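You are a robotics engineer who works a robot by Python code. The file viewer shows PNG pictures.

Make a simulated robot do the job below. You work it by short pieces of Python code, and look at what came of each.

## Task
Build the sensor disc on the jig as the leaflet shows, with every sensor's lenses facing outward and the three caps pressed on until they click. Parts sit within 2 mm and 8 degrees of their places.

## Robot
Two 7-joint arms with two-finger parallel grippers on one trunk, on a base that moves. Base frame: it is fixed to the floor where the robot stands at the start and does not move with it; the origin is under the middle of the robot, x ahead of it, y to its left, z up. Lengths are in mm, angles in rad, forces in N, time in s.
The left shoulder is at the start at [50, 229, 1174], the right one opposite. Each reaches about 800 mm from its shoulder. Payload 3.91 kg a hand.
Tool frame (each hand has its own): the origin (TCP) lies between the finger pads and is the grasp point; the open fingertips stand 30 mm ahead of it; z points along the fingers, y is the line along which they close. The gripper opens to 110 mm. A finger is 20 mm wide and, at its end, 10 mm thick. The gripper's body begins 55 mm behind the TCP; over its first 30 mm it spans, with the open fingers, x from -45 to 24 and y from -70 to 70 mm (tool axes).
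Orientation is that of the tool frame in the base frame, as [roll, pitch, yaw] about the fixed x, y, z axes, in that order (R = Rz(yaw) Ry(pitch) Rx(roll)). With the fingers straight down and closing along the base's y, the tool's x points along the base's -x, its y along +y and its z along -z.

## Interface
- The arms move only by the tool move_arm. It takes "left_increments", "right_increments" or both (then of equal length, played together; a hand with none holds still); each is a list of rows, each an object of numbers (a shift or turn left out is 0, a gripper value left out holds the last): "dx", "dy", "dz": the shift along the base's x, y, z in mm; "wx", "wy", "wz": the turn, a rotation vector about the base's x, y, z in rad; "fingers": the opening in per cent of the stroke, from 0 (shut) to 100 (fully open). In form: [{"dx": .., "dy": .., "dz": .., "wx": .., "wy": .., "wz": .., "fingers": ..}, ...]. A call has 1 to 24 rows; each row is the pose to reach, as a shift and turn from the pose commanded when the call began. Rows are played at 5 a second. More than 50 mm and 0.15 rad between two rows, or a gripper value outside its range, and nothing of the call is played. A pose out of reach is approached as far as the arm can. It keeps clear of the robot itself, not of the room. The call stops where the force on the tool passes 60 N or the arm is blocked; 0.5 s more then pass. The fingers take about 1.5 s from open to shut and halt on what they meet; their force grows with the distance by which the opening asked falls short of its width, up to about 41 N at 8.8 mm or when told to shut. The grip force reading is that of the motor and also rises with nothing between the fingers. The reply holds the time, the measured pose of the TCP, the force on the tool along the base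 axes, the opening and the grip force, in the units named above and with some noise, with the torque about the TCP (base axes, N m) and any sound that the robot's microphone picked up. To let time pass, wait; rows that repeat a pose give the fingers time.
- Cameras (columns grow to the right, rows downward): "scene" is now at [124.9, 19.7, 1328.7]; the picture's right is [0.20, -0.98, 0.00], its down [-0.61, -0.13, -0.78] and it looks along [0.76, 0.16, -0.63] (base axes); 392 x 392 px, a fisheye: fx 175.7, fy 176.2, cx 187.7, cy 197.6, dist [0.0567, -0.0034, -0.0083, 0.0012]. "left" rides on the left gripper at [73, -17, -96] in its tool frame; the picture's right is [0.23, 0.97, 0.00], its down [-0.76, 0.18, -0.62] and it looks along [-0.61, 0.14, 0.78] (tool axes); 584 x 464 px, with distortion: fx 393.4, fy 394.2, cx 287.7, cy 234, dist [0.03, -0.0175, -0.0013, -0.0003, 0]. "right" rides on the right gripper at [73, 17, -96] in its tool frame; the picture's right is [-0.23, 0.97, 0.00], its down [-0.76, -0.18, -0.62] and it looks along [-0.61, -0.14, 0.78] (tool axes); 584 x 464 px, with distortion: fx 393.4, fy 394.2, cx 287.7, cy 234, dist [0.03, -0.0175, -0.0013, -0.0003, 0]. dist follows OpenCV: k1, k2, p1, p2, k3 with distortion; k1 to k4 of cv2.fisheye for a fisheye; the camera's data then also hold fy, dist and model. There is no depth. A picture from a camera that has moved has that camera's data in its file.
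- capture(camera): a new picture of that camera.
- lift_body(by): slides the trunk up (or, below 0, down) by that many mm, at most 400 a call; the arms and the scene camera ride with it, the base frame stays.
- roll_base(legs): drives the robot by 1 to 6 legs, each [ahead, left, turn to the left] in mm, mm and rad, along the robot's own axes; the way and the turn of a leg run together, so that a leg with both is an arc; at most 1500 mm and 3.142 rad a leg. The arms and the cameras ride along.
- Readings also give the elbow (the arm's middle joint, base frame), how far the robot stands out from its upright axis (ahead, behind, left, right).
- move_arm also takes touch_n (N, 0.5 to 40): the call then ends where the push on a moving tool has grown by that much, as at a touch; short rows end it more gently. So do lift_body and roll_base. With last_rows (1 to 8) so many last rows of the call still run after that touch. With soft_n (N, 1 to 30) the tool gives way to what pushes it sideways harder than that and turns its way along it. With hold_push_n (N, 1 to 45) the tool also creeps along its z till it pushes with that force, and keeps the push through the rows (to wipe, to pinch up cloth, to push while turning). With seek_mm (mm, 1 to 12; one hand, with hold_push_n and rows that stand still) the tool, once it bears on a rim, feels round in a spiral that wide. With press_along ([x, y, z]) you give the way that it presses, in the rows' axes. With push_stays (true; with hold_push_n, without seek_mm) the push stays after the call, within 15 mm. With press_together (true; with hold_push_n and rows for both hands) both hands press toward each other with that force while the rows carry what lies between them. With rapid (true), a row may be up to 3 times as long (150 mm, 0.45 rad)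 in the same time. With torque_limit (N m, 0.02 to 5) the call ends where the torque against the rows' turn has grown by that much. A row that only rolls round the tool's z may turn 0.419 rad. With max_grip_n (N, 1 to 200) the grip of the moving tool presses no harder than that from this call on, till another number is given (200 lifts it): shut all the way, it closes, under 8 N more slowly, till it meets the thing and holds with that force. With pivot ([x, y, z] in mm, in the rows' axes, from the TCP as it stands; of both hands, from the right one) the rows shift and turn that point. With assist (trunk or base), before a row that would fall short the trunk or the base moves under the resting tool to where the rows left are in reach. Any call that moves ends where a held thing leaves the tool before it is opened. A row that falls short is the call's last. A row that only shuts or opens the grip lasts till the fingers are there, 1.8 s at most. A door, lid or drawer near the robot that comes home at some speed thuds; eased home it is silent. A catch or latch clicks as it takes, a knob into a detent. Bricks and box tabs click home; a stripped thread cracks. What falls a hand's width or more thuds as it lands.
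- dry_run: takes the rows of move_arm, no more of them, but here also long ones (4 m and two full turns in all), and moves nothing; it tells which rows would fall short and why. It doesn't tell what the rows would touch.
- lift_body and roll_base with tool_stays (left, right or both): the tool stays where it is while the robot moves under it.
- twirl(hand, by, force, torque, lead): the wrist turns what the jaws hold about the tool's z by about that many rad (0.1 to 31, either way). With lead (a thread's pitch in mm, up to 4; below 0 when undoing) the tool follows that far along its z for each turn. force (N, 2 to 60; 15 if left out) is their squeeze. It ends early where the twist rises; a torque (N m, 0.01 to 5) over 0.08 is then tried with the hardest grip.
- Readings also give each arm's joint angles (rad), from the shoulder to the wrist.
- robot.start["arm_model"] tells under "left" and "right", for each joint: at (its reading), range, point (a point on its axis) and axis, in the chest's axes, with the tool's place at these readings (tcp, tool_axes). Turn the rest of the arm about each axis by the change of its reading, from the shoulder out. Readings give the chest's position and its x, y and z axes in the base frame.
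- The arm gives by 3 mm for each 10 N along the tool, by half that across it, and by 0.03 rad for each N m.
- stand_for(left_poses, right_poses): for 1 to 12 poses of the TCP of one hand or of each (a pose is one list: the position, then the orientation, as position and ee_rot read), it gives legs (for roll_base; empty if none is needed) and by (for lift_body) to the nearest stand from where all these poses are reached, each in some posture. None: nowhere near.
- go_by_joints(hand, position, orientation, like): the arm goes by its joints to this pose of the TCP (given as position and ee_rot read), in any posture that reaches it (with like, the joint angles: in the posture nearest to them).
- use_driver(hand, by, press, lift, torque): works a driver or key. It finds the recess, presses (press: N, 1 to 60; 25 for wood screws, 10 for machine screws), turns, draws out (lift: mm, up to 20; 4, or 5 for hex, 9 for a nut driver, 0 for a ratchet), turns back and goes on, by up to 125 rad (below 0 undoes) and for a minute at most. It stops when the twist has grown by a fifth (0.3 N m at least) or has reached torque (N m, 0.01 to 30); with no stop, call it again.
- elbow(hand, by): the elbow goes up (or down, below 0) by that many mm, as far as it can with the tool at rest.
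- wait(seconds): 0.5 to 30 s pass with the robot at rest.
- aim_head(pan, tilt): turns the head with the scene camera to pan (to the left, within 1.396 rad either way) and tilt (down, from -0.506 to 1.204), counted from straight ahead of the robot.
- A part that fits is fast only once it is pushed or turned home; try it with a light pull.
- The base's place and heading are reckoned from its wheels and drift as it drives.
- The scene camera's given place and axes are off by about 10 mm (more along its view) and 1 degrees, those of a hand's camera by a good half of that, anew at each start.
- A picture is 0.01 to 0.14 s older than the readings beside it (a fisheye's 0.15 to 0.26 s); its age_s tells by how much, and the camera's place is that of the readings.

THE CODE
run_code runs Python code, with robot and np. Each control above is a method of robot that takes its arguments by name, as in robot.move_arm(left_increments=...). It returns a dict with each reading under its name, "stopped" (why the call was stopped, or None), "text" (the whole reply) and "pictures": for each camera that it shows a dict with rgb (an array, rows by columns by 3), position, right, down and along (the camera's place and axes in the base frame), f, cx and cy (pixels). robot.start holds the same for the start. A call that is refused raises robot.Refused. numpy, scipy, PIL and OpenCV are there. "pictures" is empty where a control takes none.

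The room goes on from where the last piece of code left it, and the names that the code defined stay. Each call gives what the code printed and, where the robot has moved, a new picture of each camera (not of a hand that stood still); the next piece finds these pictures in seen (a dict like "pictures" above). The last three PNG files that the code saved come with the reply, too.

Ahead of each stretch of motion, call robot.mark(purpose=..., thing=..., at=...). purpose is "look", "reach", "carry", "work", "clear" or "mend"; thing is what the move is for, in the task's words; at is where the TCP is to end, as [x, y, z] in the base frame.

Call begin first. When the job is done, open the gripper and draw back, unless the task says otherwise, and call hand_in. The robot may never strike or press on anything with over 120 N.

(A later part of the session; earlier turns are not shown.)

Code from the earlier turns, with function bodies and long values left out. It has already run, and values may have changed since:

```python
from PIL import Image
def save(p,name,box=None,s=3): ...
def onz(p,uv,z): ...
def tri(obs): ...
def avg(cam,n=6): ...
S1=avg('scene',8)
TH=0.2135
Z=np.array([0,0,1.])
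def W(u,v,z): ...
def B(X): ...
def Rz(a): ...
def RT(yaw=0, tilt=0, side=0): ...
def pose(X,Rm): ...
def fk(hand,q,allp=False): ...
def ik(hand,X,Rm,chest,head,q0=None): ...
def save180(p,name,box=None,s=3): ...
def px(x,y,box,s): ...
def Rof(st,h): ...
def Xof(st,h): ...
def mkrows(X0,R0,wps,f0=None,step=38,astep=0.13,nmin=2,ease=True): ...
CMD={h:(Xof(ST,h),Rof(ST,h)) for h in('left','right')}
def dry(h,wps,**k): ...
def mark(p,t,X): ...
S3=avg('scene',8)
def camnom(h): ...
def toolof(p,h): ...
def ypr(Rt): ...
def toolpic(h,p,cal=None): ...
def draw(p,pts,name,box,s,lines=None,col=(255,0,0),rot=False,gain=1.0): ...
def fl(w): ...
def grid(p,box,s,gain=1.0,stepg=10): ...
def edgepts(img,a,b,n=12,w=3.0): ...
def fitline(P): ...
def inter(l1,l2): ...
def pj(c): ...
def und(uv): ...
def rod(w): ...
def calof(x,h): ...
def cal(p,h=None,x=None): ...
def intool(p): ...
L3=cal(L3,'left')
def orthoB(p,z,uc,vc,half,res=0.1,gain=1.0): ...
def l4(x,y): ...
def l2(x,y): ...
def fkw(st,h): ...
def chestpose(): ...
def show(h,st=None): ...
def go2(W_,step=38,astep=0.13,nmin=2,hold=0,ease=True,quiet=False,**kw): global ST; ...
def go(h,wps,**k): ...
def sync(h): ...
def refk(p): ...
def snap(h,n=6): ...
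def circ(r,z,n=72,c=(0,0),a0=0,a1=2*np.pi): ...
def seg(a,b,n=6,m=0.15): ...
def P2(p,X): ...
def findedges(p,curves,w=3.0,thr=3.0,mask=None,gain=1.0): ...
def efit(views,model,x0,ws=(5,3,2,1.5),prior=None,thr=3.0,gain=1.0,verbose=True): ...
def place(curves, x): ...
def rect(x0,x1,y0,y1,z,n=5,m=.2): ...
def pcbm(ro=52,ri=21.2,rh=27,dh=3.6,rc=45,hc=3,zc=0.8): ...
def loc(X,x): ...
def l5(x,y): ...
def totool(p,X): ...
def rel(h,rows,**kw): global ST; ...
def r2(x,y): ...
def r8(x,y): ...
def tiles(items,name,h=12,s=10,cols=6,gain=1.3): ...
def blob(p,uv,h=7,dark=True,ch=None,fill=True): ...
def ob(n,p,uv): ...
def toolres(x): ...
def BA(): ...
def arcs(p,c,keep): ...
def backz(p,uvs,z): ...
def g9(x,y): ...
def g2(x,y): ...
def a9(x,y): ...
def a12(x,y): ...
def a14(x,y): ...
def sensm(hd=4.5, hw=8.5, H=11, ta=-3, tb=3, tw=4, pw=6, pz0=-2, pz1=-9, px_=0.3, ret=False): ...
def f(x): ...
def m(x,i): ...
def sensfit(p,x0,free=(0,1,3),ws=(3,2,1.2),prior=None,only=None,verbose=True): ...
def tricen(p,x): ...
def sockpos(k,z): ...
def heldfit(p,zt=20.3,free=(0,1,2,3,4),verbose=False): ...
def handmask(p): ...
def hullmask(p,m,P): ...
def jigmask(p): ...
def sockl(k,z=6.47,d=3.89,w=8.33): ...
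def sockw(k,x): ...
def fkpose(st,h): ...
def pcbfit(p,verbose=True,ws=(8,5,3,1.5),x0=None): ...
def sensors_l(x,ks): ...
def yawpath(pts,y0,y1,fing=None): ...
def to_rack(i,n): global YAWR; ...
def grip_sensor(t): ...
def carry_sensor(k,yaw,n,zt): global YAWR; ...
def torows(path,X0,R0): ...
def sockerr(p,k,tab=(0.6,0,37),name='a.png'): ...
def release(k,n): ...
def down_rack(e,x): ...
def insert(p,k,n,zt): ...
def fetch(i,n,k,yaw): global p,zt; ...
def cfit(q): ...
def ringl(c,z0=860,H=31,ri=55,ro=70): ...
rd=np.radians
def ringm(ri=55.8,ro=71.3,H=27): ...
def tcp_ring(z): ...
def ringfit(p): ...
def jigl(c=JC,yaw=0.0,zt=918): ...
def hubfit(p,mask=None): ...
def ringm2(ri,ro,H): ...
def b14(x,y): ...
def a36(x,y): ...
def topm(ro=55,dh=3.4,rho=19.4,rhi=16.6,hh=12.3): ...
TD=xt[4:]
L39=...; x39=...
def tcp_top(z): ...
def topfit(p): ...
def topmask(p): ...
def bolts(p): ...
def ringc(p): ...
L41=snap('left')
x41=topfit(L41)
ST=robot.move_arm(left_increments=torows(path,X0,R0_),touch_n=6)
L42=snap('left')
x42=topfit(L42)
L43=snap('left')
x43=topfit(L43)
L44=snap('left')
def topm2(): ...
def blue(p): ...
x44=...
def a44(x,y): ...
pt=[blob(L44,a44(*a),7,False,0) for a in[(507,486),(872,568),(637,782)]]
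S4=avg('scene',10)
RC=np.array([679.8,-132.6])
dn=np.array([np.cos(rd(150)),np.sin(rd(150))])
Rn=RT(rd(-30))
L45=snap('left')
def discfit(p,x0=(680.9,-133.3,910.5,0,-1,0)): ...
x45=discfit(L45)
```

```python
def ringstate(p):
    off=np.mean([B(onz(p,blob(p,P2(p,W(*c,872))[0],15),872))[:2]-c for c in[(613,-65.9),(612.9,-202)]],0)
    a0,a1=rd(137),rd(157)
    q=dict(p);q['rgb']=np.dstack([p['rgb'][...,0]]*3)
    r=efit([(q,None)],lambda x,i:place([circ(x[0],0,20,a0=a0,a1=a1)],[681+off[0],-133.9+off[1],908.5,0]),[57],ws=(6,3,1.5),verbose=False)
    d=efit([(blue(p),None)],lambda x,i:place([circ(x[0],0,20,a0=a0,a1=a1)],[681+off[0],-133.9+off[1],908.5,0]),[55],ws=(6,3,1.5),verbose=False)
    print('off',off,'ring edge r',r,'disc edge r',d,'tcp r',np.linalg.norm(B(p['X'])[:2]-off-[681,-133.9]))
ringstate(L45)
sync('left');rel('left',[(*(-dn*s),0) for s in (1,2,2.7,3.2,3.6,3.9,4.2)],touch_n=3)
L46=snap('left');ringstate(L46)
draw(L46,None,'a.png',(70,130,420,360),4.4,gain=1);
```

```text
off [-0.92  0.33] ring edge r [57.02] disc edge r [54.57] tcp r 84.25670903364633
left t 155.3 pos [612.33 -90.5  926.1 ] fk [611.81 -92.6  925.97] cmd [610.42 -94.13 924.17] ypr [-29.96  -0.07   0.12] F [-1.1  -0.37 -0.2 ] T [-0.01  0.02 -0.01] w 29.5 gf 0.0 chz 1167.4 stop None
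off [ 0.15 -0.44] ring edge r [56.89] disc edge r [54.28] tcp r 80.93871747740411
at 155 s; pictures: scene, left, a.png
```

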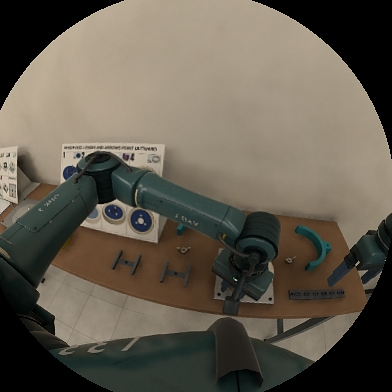

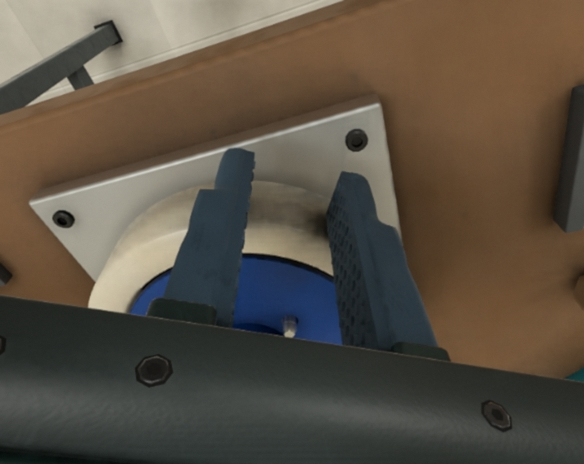

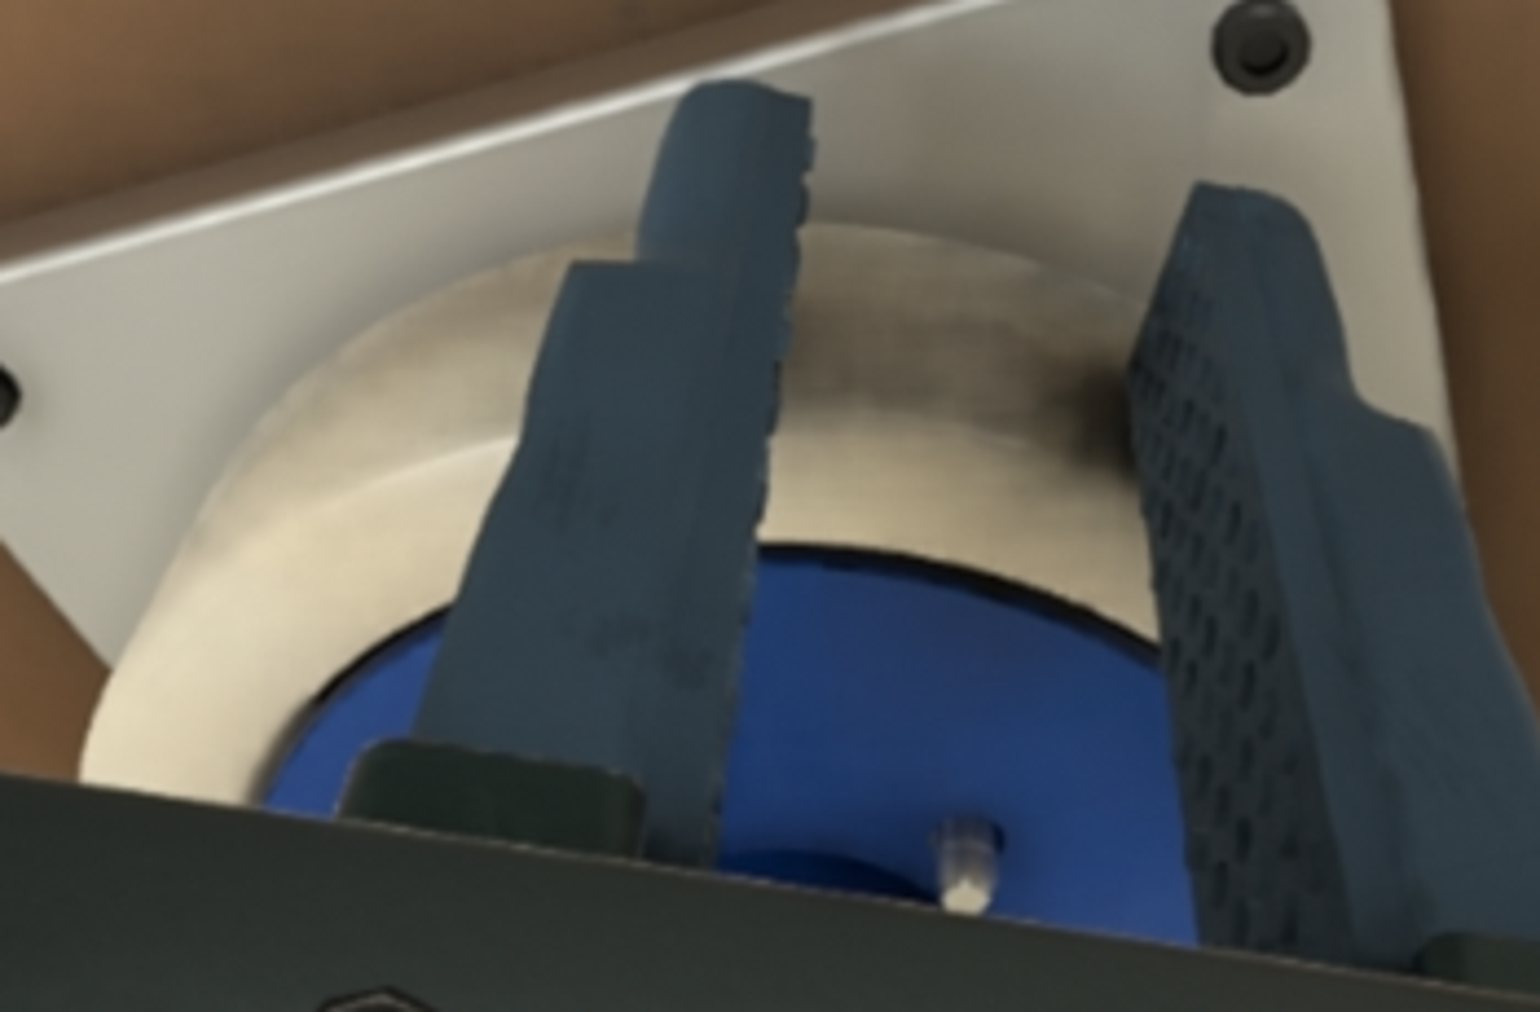

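```python
sync('left');rel('left',[(*(-dn*s),0) for s in (.4,.8,1.1,1.3,1.3)],touch_n=4)
L47=snap('left');ringstate(L47)
draw(L47,None,'a.png',(70,130,420,360),4.4,gain=1);
```

```text
left t 156.6 pos [614.31 -94.1  925.5 ] fk [613.34 -94.09 925.3 ] cmd [612.93 -93.25 925.97] ypr [-29.97  -0.01   0.12] F [-0.06  1.14 -0.3 ] T [0. 0. 0.] w 29.6 gf 0.0 chz 1167.4 stop None
off [-0.17 -0.61] ring edge r [55.] disc edge r [54.] tcp r 78.67327709903832
at 157 s; pictures: scene, a.png
```

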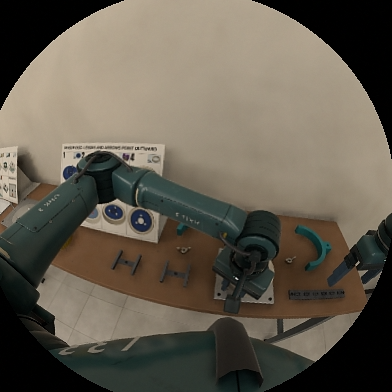

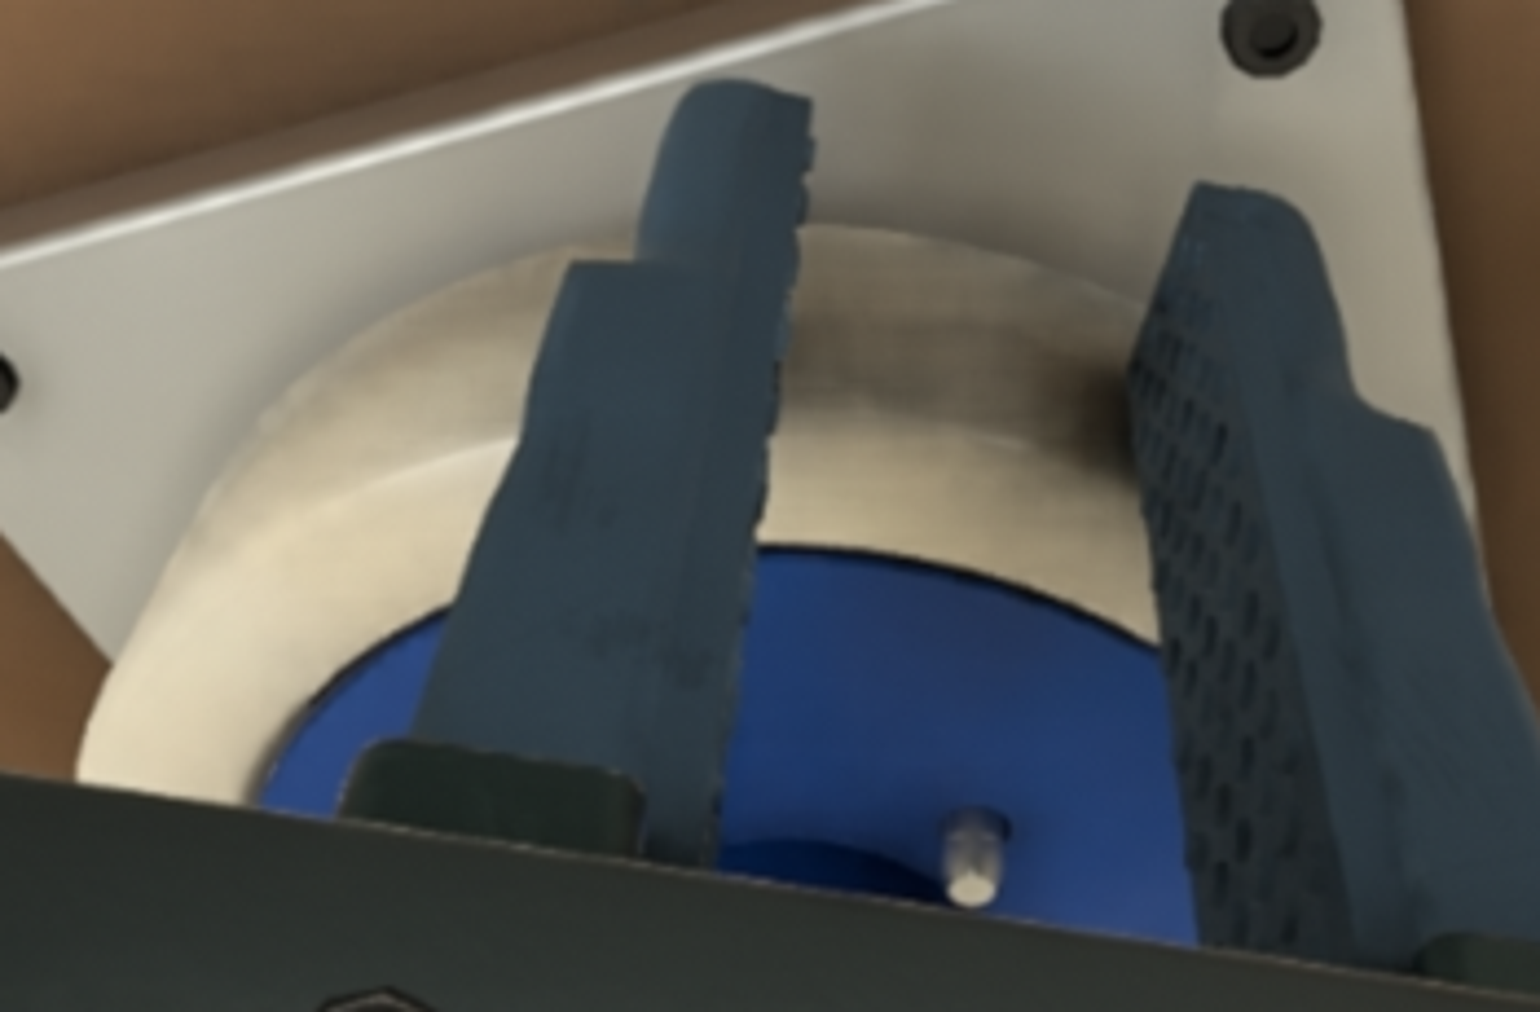

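```python
mark("clear","white ring",W(640,-112,990));sync('left');X0=CMD['left'][0]
go('left',[(X0+W(*(dn*5),3),Rn),(X0+W(*(dn*5),28),Rn),(W(640,-112,990),RT(rd(-15)),80)],step=16,hold=1)
L48=snap('left');x48=discfit(L48)
r48=efit([(L48,handmask(L48))],lambda x,i:place([circ(x[2],26,90,a0=rd(-135),a1=rd(105))],[x[0],x[1],881.3,0]),[681.5,-133.8,71.7],ws=(5,3,1.5))
def posts(p,c=(681,-133.9),z=917.7,ks=(0,1,2),h=7):
    P=[W(c[0]+27*np.cos(rd(120*k+.4)),c[1]+27*np.sin(rd(120*k+.4)),z) for k in ks]
    return backz(p,[blob(p,P2(p,X)[0],h,False,0) for X in P],z)
q=posts(L48);print(q,q.mean(0))
for c in[(613,-65.9),(612.9,-202)]:
    try: print(B(onz(L48,blob(L48,P2(L48,W(*c,872))[0],15),872))[:2]-c)
    except: pass
draw(L48,None,'a.png',(120,20,450,320),4.6,place(topm2(),x48),gain=1.1);
```

```text
left t 158.4 pos [ 640.7  -113.02  989.  ] fk [ 640.   -112.    988.98] cmd [ 640. -112.  990.] ypr [-15.04   0.01   0.21] F [ 0.1  -0.02  0.2 ] T [0.04 0.02 0.  ] w 80.7 gf 0.1 chz 1167.4 stop None
fit [ 680.77 -132.57  909.9    -0.     -0.09    0.28] n 137 med 0.03
fit [ 682.1  -132.98   71.62] n 69 med 0.11
[[ 707.38 -132.55  917.7 ]
 [ 666.83 -109.69  917.7 ]
 [ 667.26 -156.3   917.7 ]] [ 680.49 -132.85  917.7 ]
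[-0.38  0.81]
[-0.12  0.61]
at 158 s; pictures: scene, left, a.png
```

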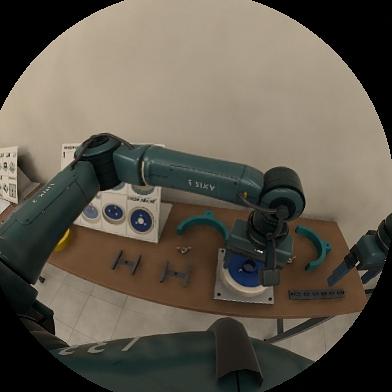

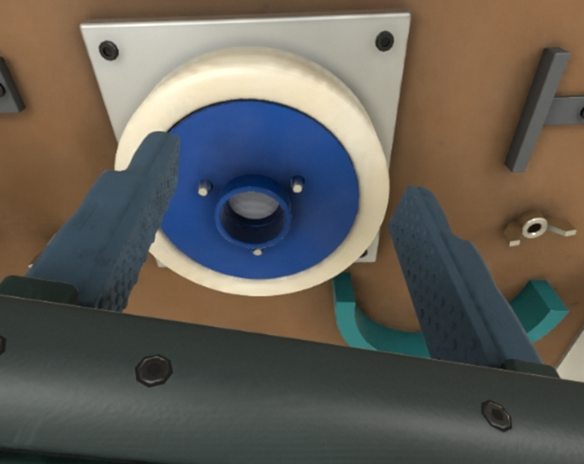

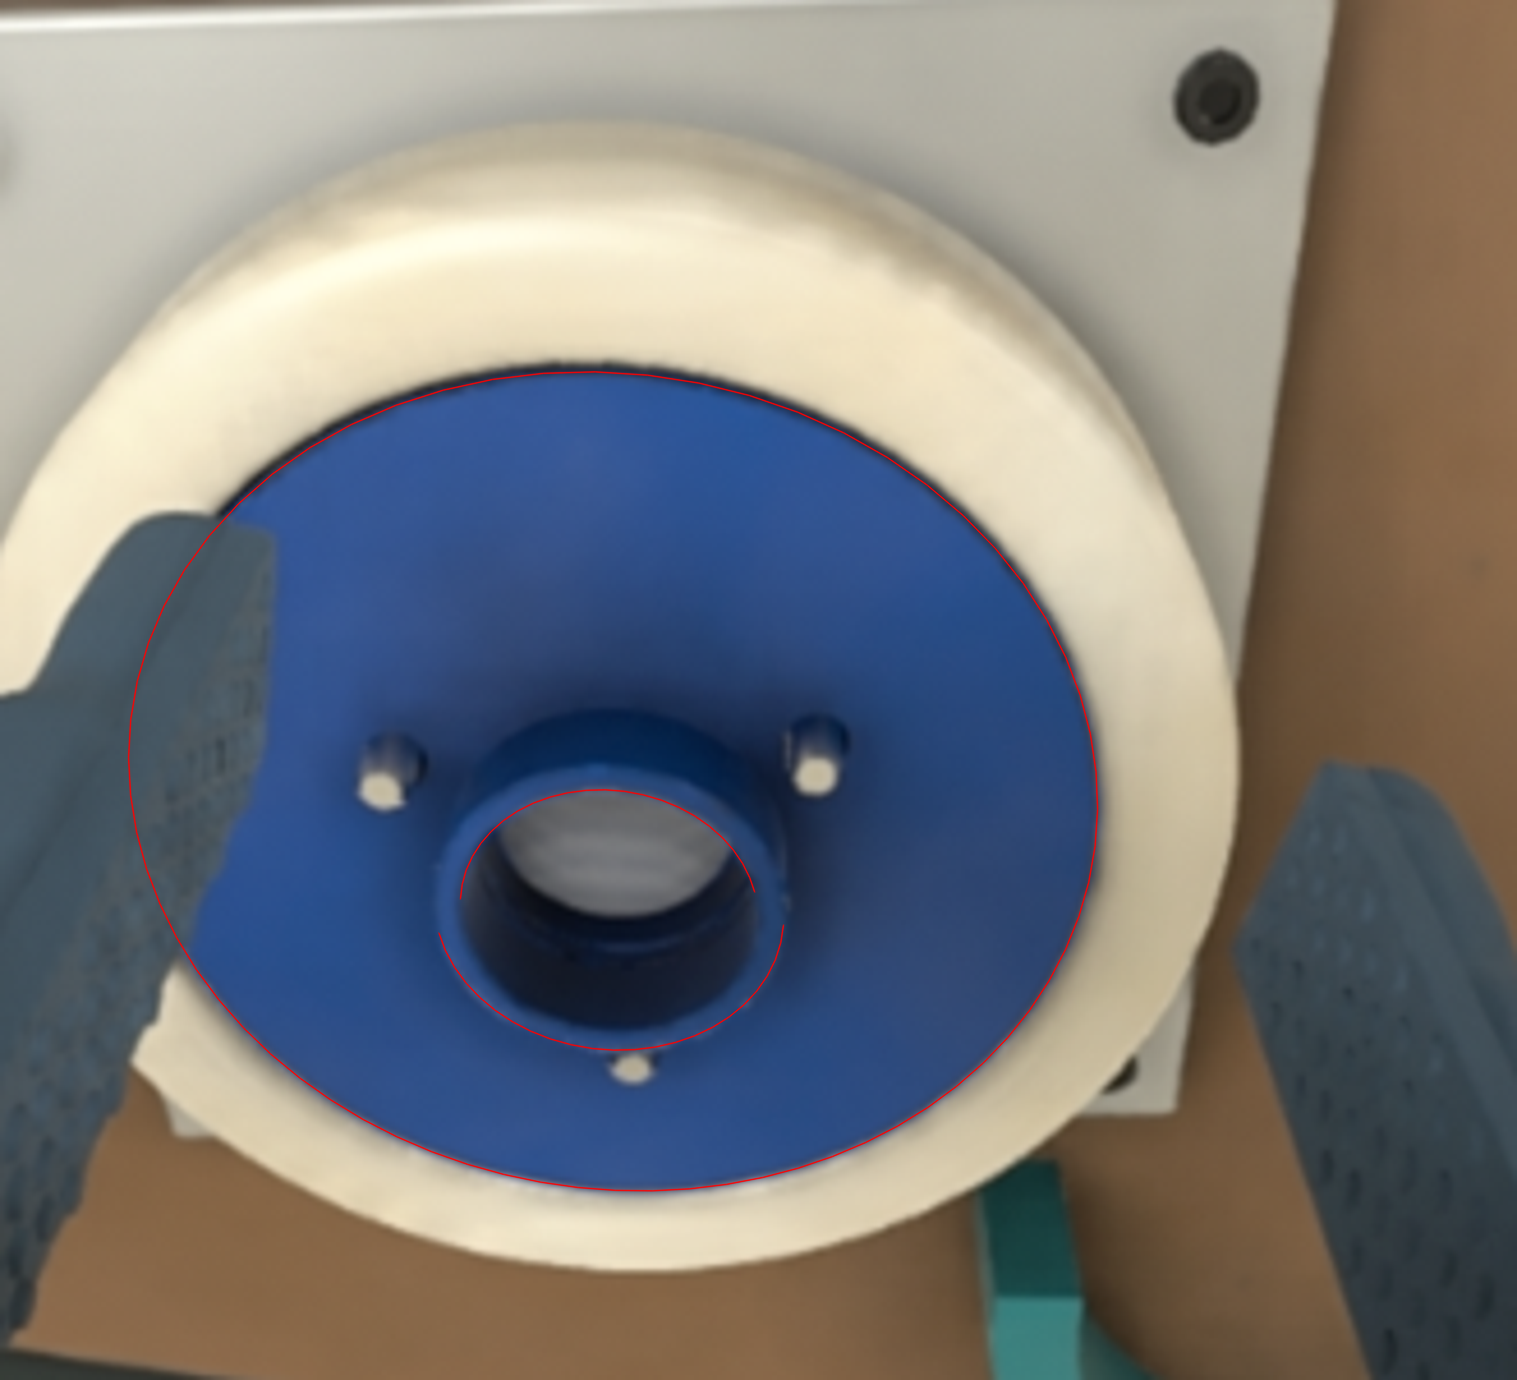

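```python
def s1(x,y): return px(x,y,(0,110),8)
def s3(x,y): return px(x,y,(0,130),7)
cB=B(onz(L3,(540.5,95),865));cC=B(onz(L3,(519.3,151),865));print('B',cB,'C',cC)
print('S3 B',B(onz(S3,s3(390,585),865)),'A',B(onz(S3,s3(238,750),865)),'pcb',B(onz(S3,s3(637,858),861)))
print('S1 B',B(onz(S1,s1(512,622),865)),'A',B(onz(S1,s1(387,770),865)),'C',B(onz(S1,s1(518,556),865)))
for nm,a,b in [('funnel top',(440,640),(296,622)),('post1 top',(330,618),(210,551)),('post1 base',(364,683),(248,620)),('jig2 FR',(312,790),(172,745)),('jig2 BR',(470,592),(362,533)),('leaf TL',(563,167),(443,104))]:
    X,e=tri([(S1,s1(*a)),(S3,s3(*b))]);print(nm,B(X),e)
print('leaf BL',B(onz(L3,(496.5,58.5),861)))
a=draw(L3,None,None,(490,0,584,170),8,gain=1);Image.fromarray(a[::-1,::-1]).save('a.png')
qL=np.array(ST['left_joint angles'])
for (u,v,hd_) in [(340,130,-30),(350,120,-25),(340,150,-35)]:
    print(u,v,hd_)
    for n,X,yw in [('A',W(645,655,893),50),('B',W(*cB[:2],893),45),('C',W(*cC[:2],893),45),('C up',W(*cC[:2],1000),45),('mid',W(680,300,1000),0),('p120',W(667,-110,945),-60),('p240',W(667,-160,945),60),('p0',W(712,-134,945),0)]:
        q,e=ik('left',X,RT(rd(yw)),W(u,v,1168),TH+rd(hd_),qL); print('  ',n,q,round(e,1), B(W(u,v,1168)+Rz(TH+rd(hd_))@fk('left',q,True)[2][3]))
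print(robot.stand_for(left_poses=[pose(W(645,655,893),RT(rd(50))),pose(W(*cC[:2],893),RT(rd(45))),pose(W(667,-160,945),RT(rd(60))),pose(W(712,-134,945),RT(0))])['text'])
```

```text
B [770.76 625.17 865.  ] C [854.7  672.46 865.  ]
S3 B [781.61 651.28 865.  ] A [634.77 658.94 865.  ] pcb [660.68 356.93 861.  ]
S1 B [799.71 653.73 865.  ] A [648.45 660.91 865.  ] C [883.91 702.72 865.  ]
funnel top [695.47 613.24 924.69] [1.4, 1.4]
post1 top [718.21 727.66 931.39] [1.8, 1.8]
post1 base [710.4  716.8  884.21] [0.5, 0.5]
jig2 FR [612.18 690.7  881.33] [1.0, 1.0]
jig2 BR [793.99 673.21 894.23] [0.1, 0.1]
leaf TL [ 902.9   567.68 1135.37] [0.6, 0.6]
leaf BL [748.53 561.27 861.  ]
340 130 -30
   A [ 0.8   2.4  -1.88  1.89 -1.08  0.66 -2.6 ] 0.0 [ 471.02  575.7  1314.98]
   B [ 0.98  2.15 -1.66  1.71 -1.29  0.96 -2.37] 0.0 [ 522.35  601.76 1250.72]
   C [ 1.11  1.89 -1.64  1.24 -1.25  1.14 -2.56] 0.0 [ 588.3   598.65 1201.19]
   C up [ 0.95  2.   -1.27  1.28 -1.25  1.39 -2.55] 0.0 [ 567.3   598.04 1237.43]
   mid [ 1.84  1.72 -1.7   2.51 -1.42  1.7  -1.81] 36.6 [ 631.59  583.54 1158.63]
   p120 [ 1.66  0.12 -1.77  1.63 -1.5   1.38 -2.18] 0.0 [ 775.1   165.05 1190.31]
   p240 [ 1.63 -0.03 -1.75  1.39 -1.48  1.41 -0.17] 0.0 [ 751.6   124.7  1181.77]
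   p0 [ 1.64  0.09 -1.76  1.42 -1.48  1.4  -1.3 ] 0.0 [ 771.05  156.52 1185.18]
350 120 -25
   A [ 0.84  2.35 -1.79  1.89 -1.19  0.73 -2.53] 0.0 [ 451.11  583.93 1301.47]
   B [ 1.09  2.06 -1.64  1.7  -1.39  1.06 -2.33] 0.0 [ 506.84  611.2  1226.3 ]
   C [ 1.69  1.82 -1.93  1.22 -1.51  1.33 -2.51] 0.0 [ 570.09  606.81 1154.21]
   C up [ 0.78  1.92 -1.09  1.26 -1.25  1.39 -2.54] 0.0 [ 566.9   599.77 1237.68]
   mid [ 1.96  1.62 -1.84  2.51 -1.43  1.67 -1.8 ] 31.7 [ 629.59  584.98 1165.12]
   p120 [ 1.65  0.04 -1.76  1.6  -1.5   1.39 -2.2 ] 0.0 [ 769.29  167.64 1188.39]
   p240 [ 1.61 -0.12 -1.72  1.36 -1.5   1.42 -0.19] 0.0 [ 745.62  127.11 1177.32]
   p0 [ 1.63  0.   -1.75  1.39 -1.48  1.41 -1.33] 0.0 [ 764.7   158.16 1182.71]
340 150 -35
   A [ 0.74  2.47 -1.98  1.93 -0.98  0.55 -2.69] 0.0 [ 498.93  572.2  1332.35]
   B [ 0.92  2.25 -1.73  1.77 -1.23  0.86 -2.39] 0.0 [ 540.04  599.59 1274.04]
   C [ 1.2   2.02 -1.74  1.32 -1.26  1.13 -2.53] 0.0 [ 588.55  607.55 1206.85]
   C up [ 1.08  2.12 -1.4   1.36 -1.27  1.39 -2.52] 0.0 [ 565.61  606.48 1239.57]
   mid [ 1.87  1.77 -1.72  2.51 -1.4   1.72 -1.77] 48.7 [ 656.51  583.66 1152.96]
   p120 [ 1.66  0.18 -1.77  1.63 -1.5   1.38 -2.14] 0.0 [ 784.63  161.09 1190.4 ]
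   p240 [ 1.63  0.03 -1.75  1.39 -1.48  1.4  -0.14] 0.0 [ 759.9   121.87 1183.09]
   p0 [ 1.64  0.15 -1.77  1.43 -1.47  1.4  -1.27] 0.0 [ 781.14  154.22 1185.56]
legs: [[75.0, 150.0, 0.0], [0.0, 0.0, -0.262]]
by: 0.0
at 158 s; pictures: scene, a.png
```

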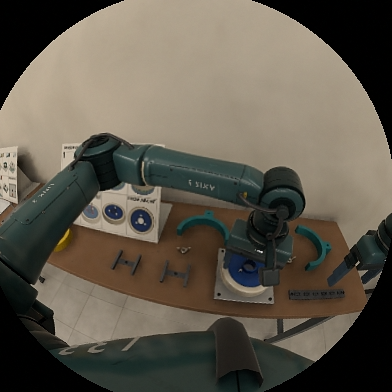

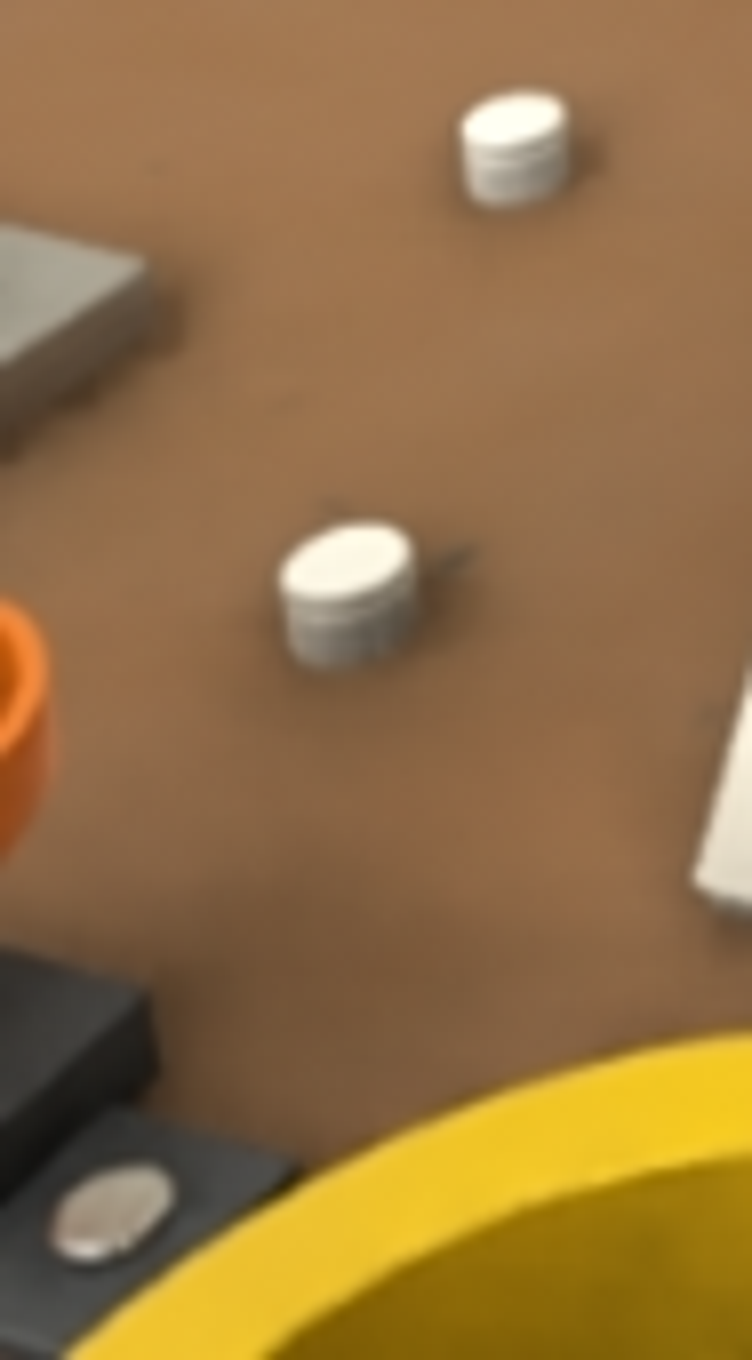

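```python
u,v,hd_=335,102,-20;good=True
for n,X,yw in [('A',W(627,633,893),60),('B',W(*cB[:2],893),72),('C',W(*cC[:2],893),72),('C up',W(*cC[:2],1000),72),('mid',W(700,300,1000),20),('p120',W(667,-110,945),-60),('p240',W(667,-160,945),60),('p0',W(712,-134,945),0)]:
    q,e=ik('left',X,RT(rd(yw)),W(u,v,1168),TH+rd(hd_),qL); print('  ',n,q,round(e,1), B(W(u,v,1168)+Rz(TH+rd(hd_))@fk('left',q,True)[2][3]));good&=e<1
if good:
    mark("reach","stand for the three caps",W(620,-86,989))
    ST=robot.roll_base(legs=[[0,140,-0.337]]);print(ST['text']);SLOG=[ST]
    CH=chestpose();sync('left');sync('right');show('left');show('right')
    L50=snap('left');S5=avg('scene',8)
    for c in[(613,-65.9),(612.9,-202)]:
        try: print(B(onz(L50,blob(L50,P2(L50,W(*c,872))[0],22),872))[:2]-c)
        except Exception as ex: print(ex)
    draw(L50,[W(613,-65.9,872),W(612.9,-202,872)],'a.png',(0,0,584,380),2.5)
```

```text
A [ 0.77  2.27 -1.66  1.92 -1.24  0.74 -2.26] 0.0 [ 424.95  579.51 1299.09]
   B [ 1.1   1.89 -1.55  1.58 -1.42  1.14 -1.88] 0.0 [ 496.45  606.45 1204.67]
   C [ 1.04  1.59 -1.38  1.04 -1.38  1.28 -2.12] 0.0 [ 578.19  587.5  1164.98]
   C up [ 0.2   1.79 -0.5   1.09 -1.24  1.42 -2.12] 0.0 [ 569.94  584.27 1229.11]
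   mid [ 1.43  1.54 -1.33  2.46 -1.5   1.64 -1.52] 0.0 [ 593.96  580.53 1168.64]
   p120 [ 1.64  0.   -1.75  1.57 -1.5   1.4  -2.29] 0.0 [ 744.56  176.   1185.8 ]
   p240 [ 1.6  -0.16 -1.71  1.33 -1.51  1.43 -0.27] 0.0 [ 722.1   132.95 1174.33]
   p0 [ 1.62 -0.05 -1.74  1.34 -1.48  1.42 -1.41] 0.0 [ 738.45  162.2  1179.49]
t: 160.1
left_position: [625.3, 58.4, 989.8]
left_ee_rot: [-3.142, 0.003, 2.756]
left_contact_force: [-0.5, 0.4, -0.1]
left_torque: [0.01, 0.01, -0.03]
left_grip_width: 80.7
left_grip_force: 0.0
left_joint angles: [1.606, 0.056, -1.566, 1.794, -1.536, 1.573, -1.656]
left_elbow: [697.0, 349.5, 1179.4]
right_position: [558.1, -174.0, 1030.4]
right_ee_rot: [-3.138, -0.002, 3.022]
right_contact_force: [0.4, 0.2, 1.3]
right_torque: [-0.04, 0.01, 0.03]
right_grip_width: 100.3
right_grip_force: 0.0
right_joint angles: [1.649, 1.475, -1.431, 2.388, -1.407, 1.717, -2.231]
right_elbow: [336.3, -369.2, 1172.5]
trunk travel left (down, up): [-387.0, 116.0]
robot x, y, heading: [307.9, 174.5, -0.13]
stands out: [413.0, 295.0, 295.0, 597.0]
chest position: [308.5, 174.1, 1167.9]
chest axes: [[0.9914, -0.1306, -0.0001], [0.1306, 0.9914, -0.0012], [0.0002, 0.0012, 1.0]]
head pan, tilt: [0.202, 0.675]
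left t 160.1 pos [623.48 -75.42 989.8 ] fk [625.02 -74.97 989.35] cmd [625.02 -74.97 989.35] ypr [-34.21  -0.06   0.14] F [-0.4  0.5 -0.1] T [ 0.01  0.01 -0.03] w 80.7 gf 0.0 chz 1167.9 stop None
right t 160.1 pos [ 508.56 -288.3  1030.4 ] fk [ 508.86 -287.31 1030.85] cmd [ 508.86 -287.31 1030.85] ypr [-18.9    0.08  -0.27] F [0.43 0.11 1.3 ] T [-0.04  0.02  0.03] w 100.3 gf 0.0 chz 1167.9 stop None
[3.37 1.8 ]
[4.02 1.51]
at 160 s; pictures: scene, right, left, a.png
```

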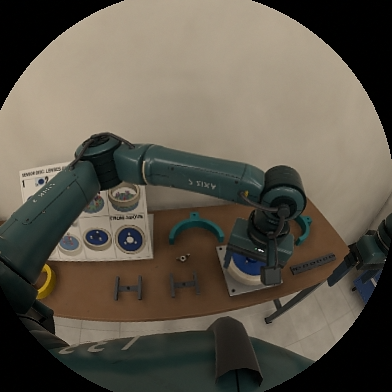

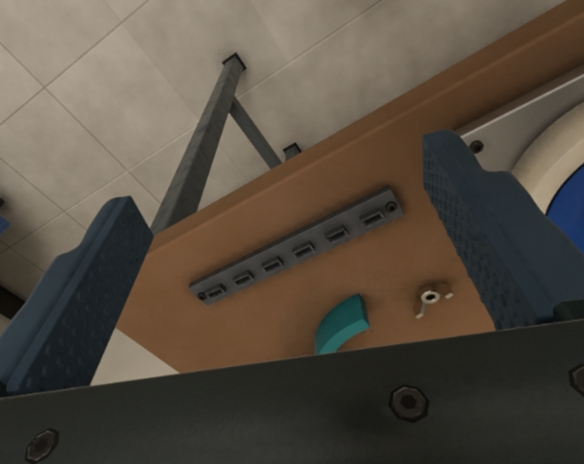

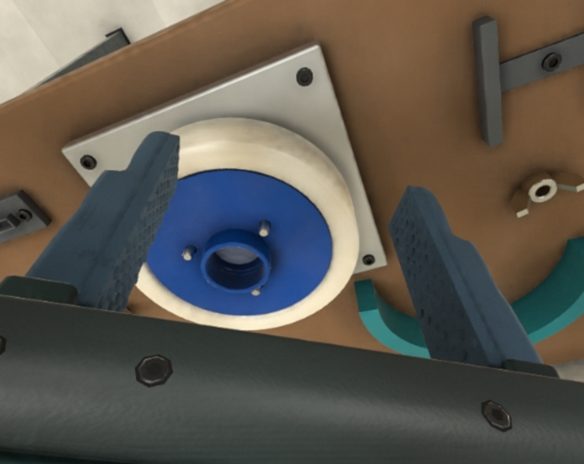

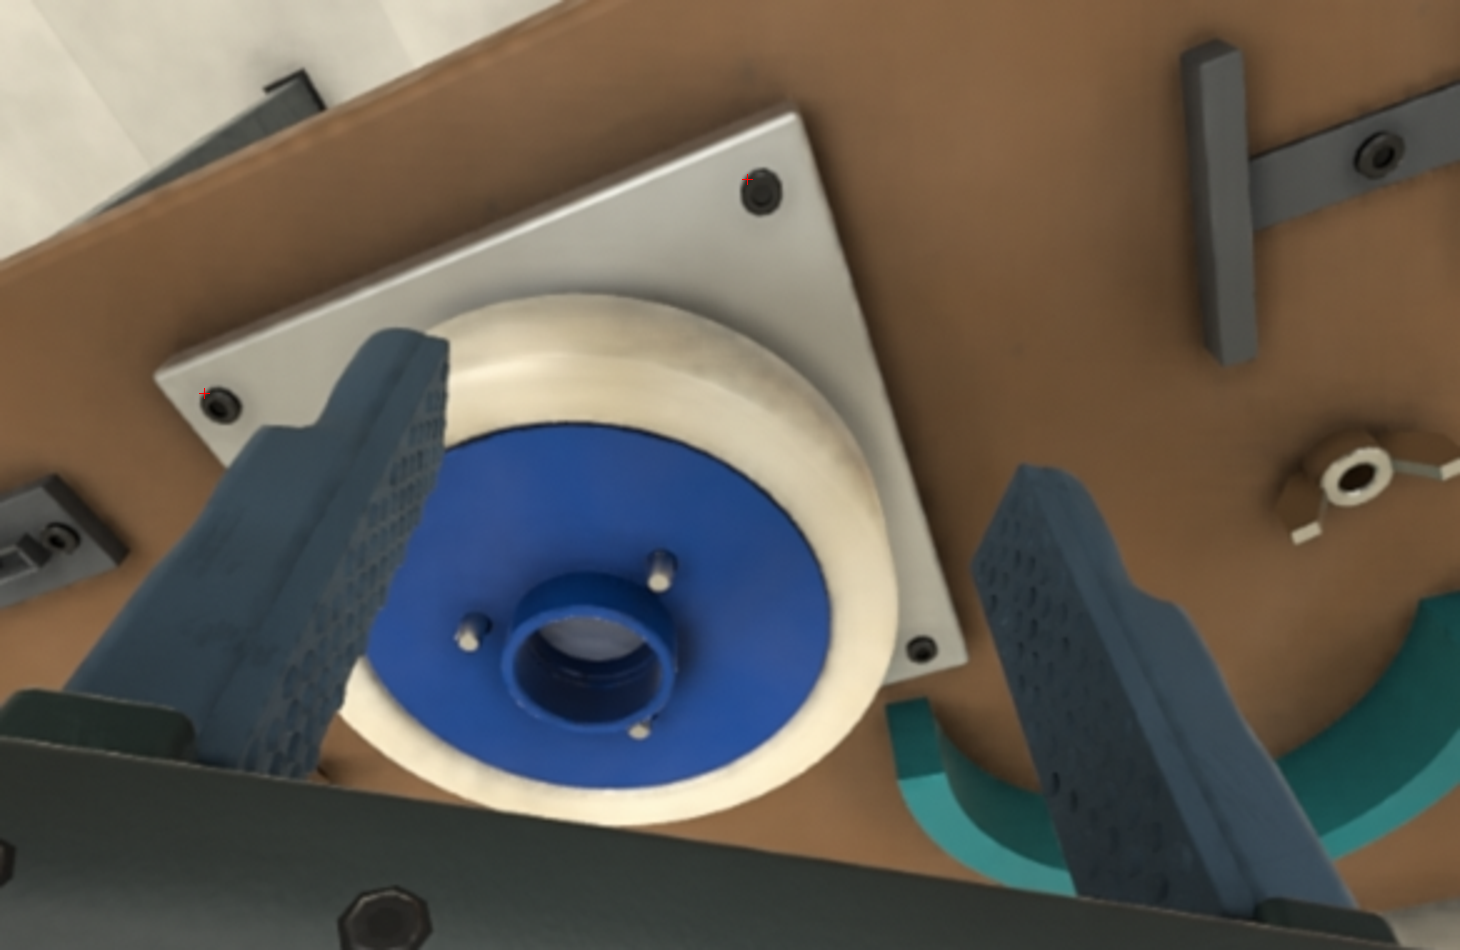

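```python
def chest_update():
    global CH
    A=np.mean([np.array(s['chest axes']).T for s in SLOG]+[Rof(s,'left')@fk('left',s['left_joint angles'])[1].T for s in SLOG],0);u_,_,vt=np.linalg.svd(A);A=u_@vt
    c=np.mean([s['chest position'] for s in SLOG]+[Xof(s,'left')-A@fk('left',s['left_joint angles'])[0] for s in SLOG],0);CH=(c,A)
mark("reach","cap 1",W(628,632,893))
X0=CMD['left'][0]
wp=yawpath([X0,W(690,100,1002),W(708,300,1002),W(682,480,1002),W(622,618,985)],-34.2,60,60)
r=dry('left',wp,step=44)
if 'every row' in r['text']:
    go('left',wp,step=44);chest_update()
    L51=snap('left');print(ST['left_joint angles'],B(ST['left_elbow']))
    draw(L51,None,'a.png',(0,0,584,380),2.7)
```

```text
every row is in reach
left t 164.2 pos [619.21 615.68 984.3 ] fk [620.55 617.34 984.31] cmd [622. 618. 985.] ypr [60.   -0.06 -0.32] F [ 0.85  0.12 -0.3 ] T [-0.   -0.01 -0.03] w 59.5 gf 0.0 chz 1169.8 stop None
[1.648, 2.452, -1.564, 2.049, -1.597, 1.642, -2.154] [ 319.22  580.85 1152.6 ]
at 164 s; pictures: scene, left, a.png
```

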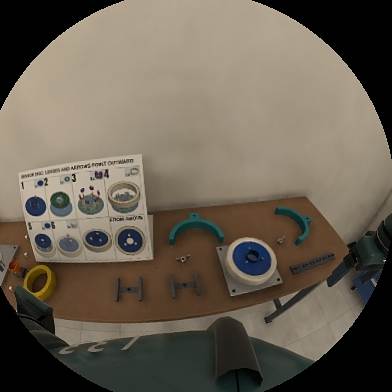

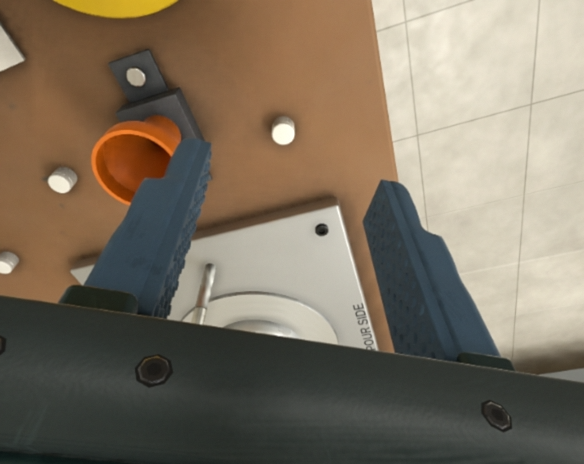

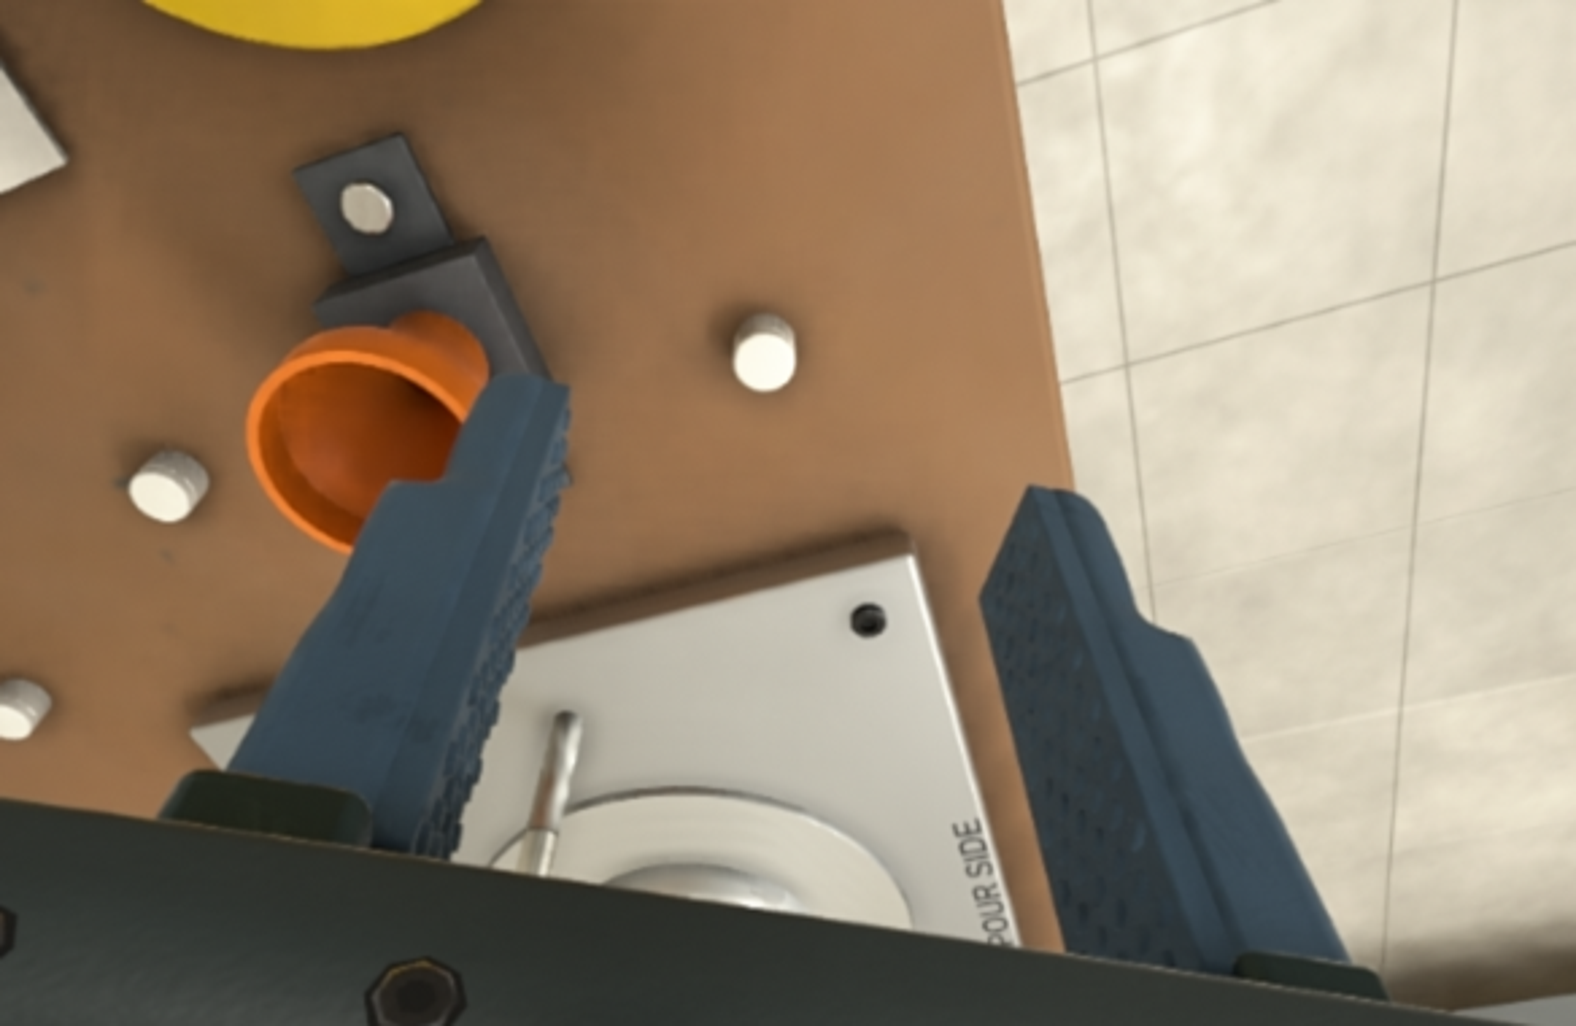

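```python
def a51(x,y): return px(x,y,(0,0),2.7)
print('caps',backz(L51,[a51(764,361),a51(162,492),a51(12,714)],871))
print('tab',backz(L51,[a51(367,208)],864),'block',backz(L51,[a51(315,303),a51(485,237)],875),'leaf',backz(L51,[a51(68,160)],861),'post',backz(L51,[a51(566,718)],872),'jig2',backz(L51,[a51(914,555),a51(192,732)],872))
rim=[a51(*a) for a in[(247,430),(270,378),(330,350),(400,363),(455,400),(262,487),(300,530),(345,552)]]
for z in(905,915,925,935): print(z,cfit(backz(L51,rim,z)))
```

```text
caps [[629.72 631.23 871.  ]
 [768.57 622.83 871.  ]
 [848.83 669.37 871.  ]]
tab [[695.65 582.33 864.  ]] block [[709.76 593.4  875.  ]
 [672.17 591.26 875.  ]] leaf [[747.44 558.92 861.  ]] post [[709.24 711.07 872.  ]] jig2 [[610.16 686.47 872.  ]
 [806.62 687.59 872.  ]]
905 [700.1  615.88  22.06   0.36]
915 [694.28 611.76  20.79   0.34]
925 [688.46 607.64  19.51   0.32]
935 [682.64 603.52  18.24   0.3 ]
at 164 s; pictures: none, as the robot has not moved
```

```python
def capm(p,x,r=6.5,H=11):
    d=B(p['position'])[:2]-np.array(x[:2]);a=np.arctan2(d[1],d[0])
    return place([circ(r,0,24,a0=a+rd(95),a1=a+rd(265)),circ(r,-H,20,a0=a-rd(70),a1=a+rd(70))]+[seg((r*np.cos(a+s),r*np.sin(a+s),0),(r*np.cos(a+s),r*np.sin(a+s),-H),5) for s in(np.arccos(r/np.linalg.norm(d)),-np.arccos(r/np.linalg.norm(d)))],list(x[:3])+[0])
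YC=60;Rc_=RT(rd(YC));sync('left')
T=W(629.7,631.2,0)-Rc_@np.array([-4,0,0])
go('left',[(T+Z*945,Rc_,27),(T+Z*912,Rc_,27)],step=25);chest_update()
L52=snap('left');refk(L51)
c0=B(onz(L52,blob(L52,P2(L52,W(629.7,631.2,865.5))[0],28,False,2),865.5))
c51=efit([(L51,None)],lambda x,i:capm(L51,[x[0],x[1],860+x[3]],x[2],x[3]),[629.7,631.2,6.5,11],ws=(4,2,1.5))
c52=efit([(L52,handmask(L52))],lambda x,i:capm(L52,[x[0],x[1],860+x[3]],x[2],x[3]),[c0[0],c0[1],6.5,11],ws=(5,3,1.5))
draw(L52,None,'a.png',(220,90,380,220),9,capm(L52,[c52[0],c52[1],860+c52[3]],*c52[2:]));
```

```text
left t 165.4 pos [628.   627.89 911.5 ] fk [628.53 627.23 911.29] cmd [627.7  627.74 912.  ] ypr [59.86  0.24  0.28] F [ 0.1  -0.02 -0.3 ] T [-0.01  0.03  0.  ] w 26.4 gf 0.1 chz 1167.4 stop None
fit [629.6  632.32   6.34   9.7 ] n 54 med 0.02
fit [628.86 631.29   6.13  10.56] n 53 med 0.07
at 165 s; pictures: scene, left, a.png
```

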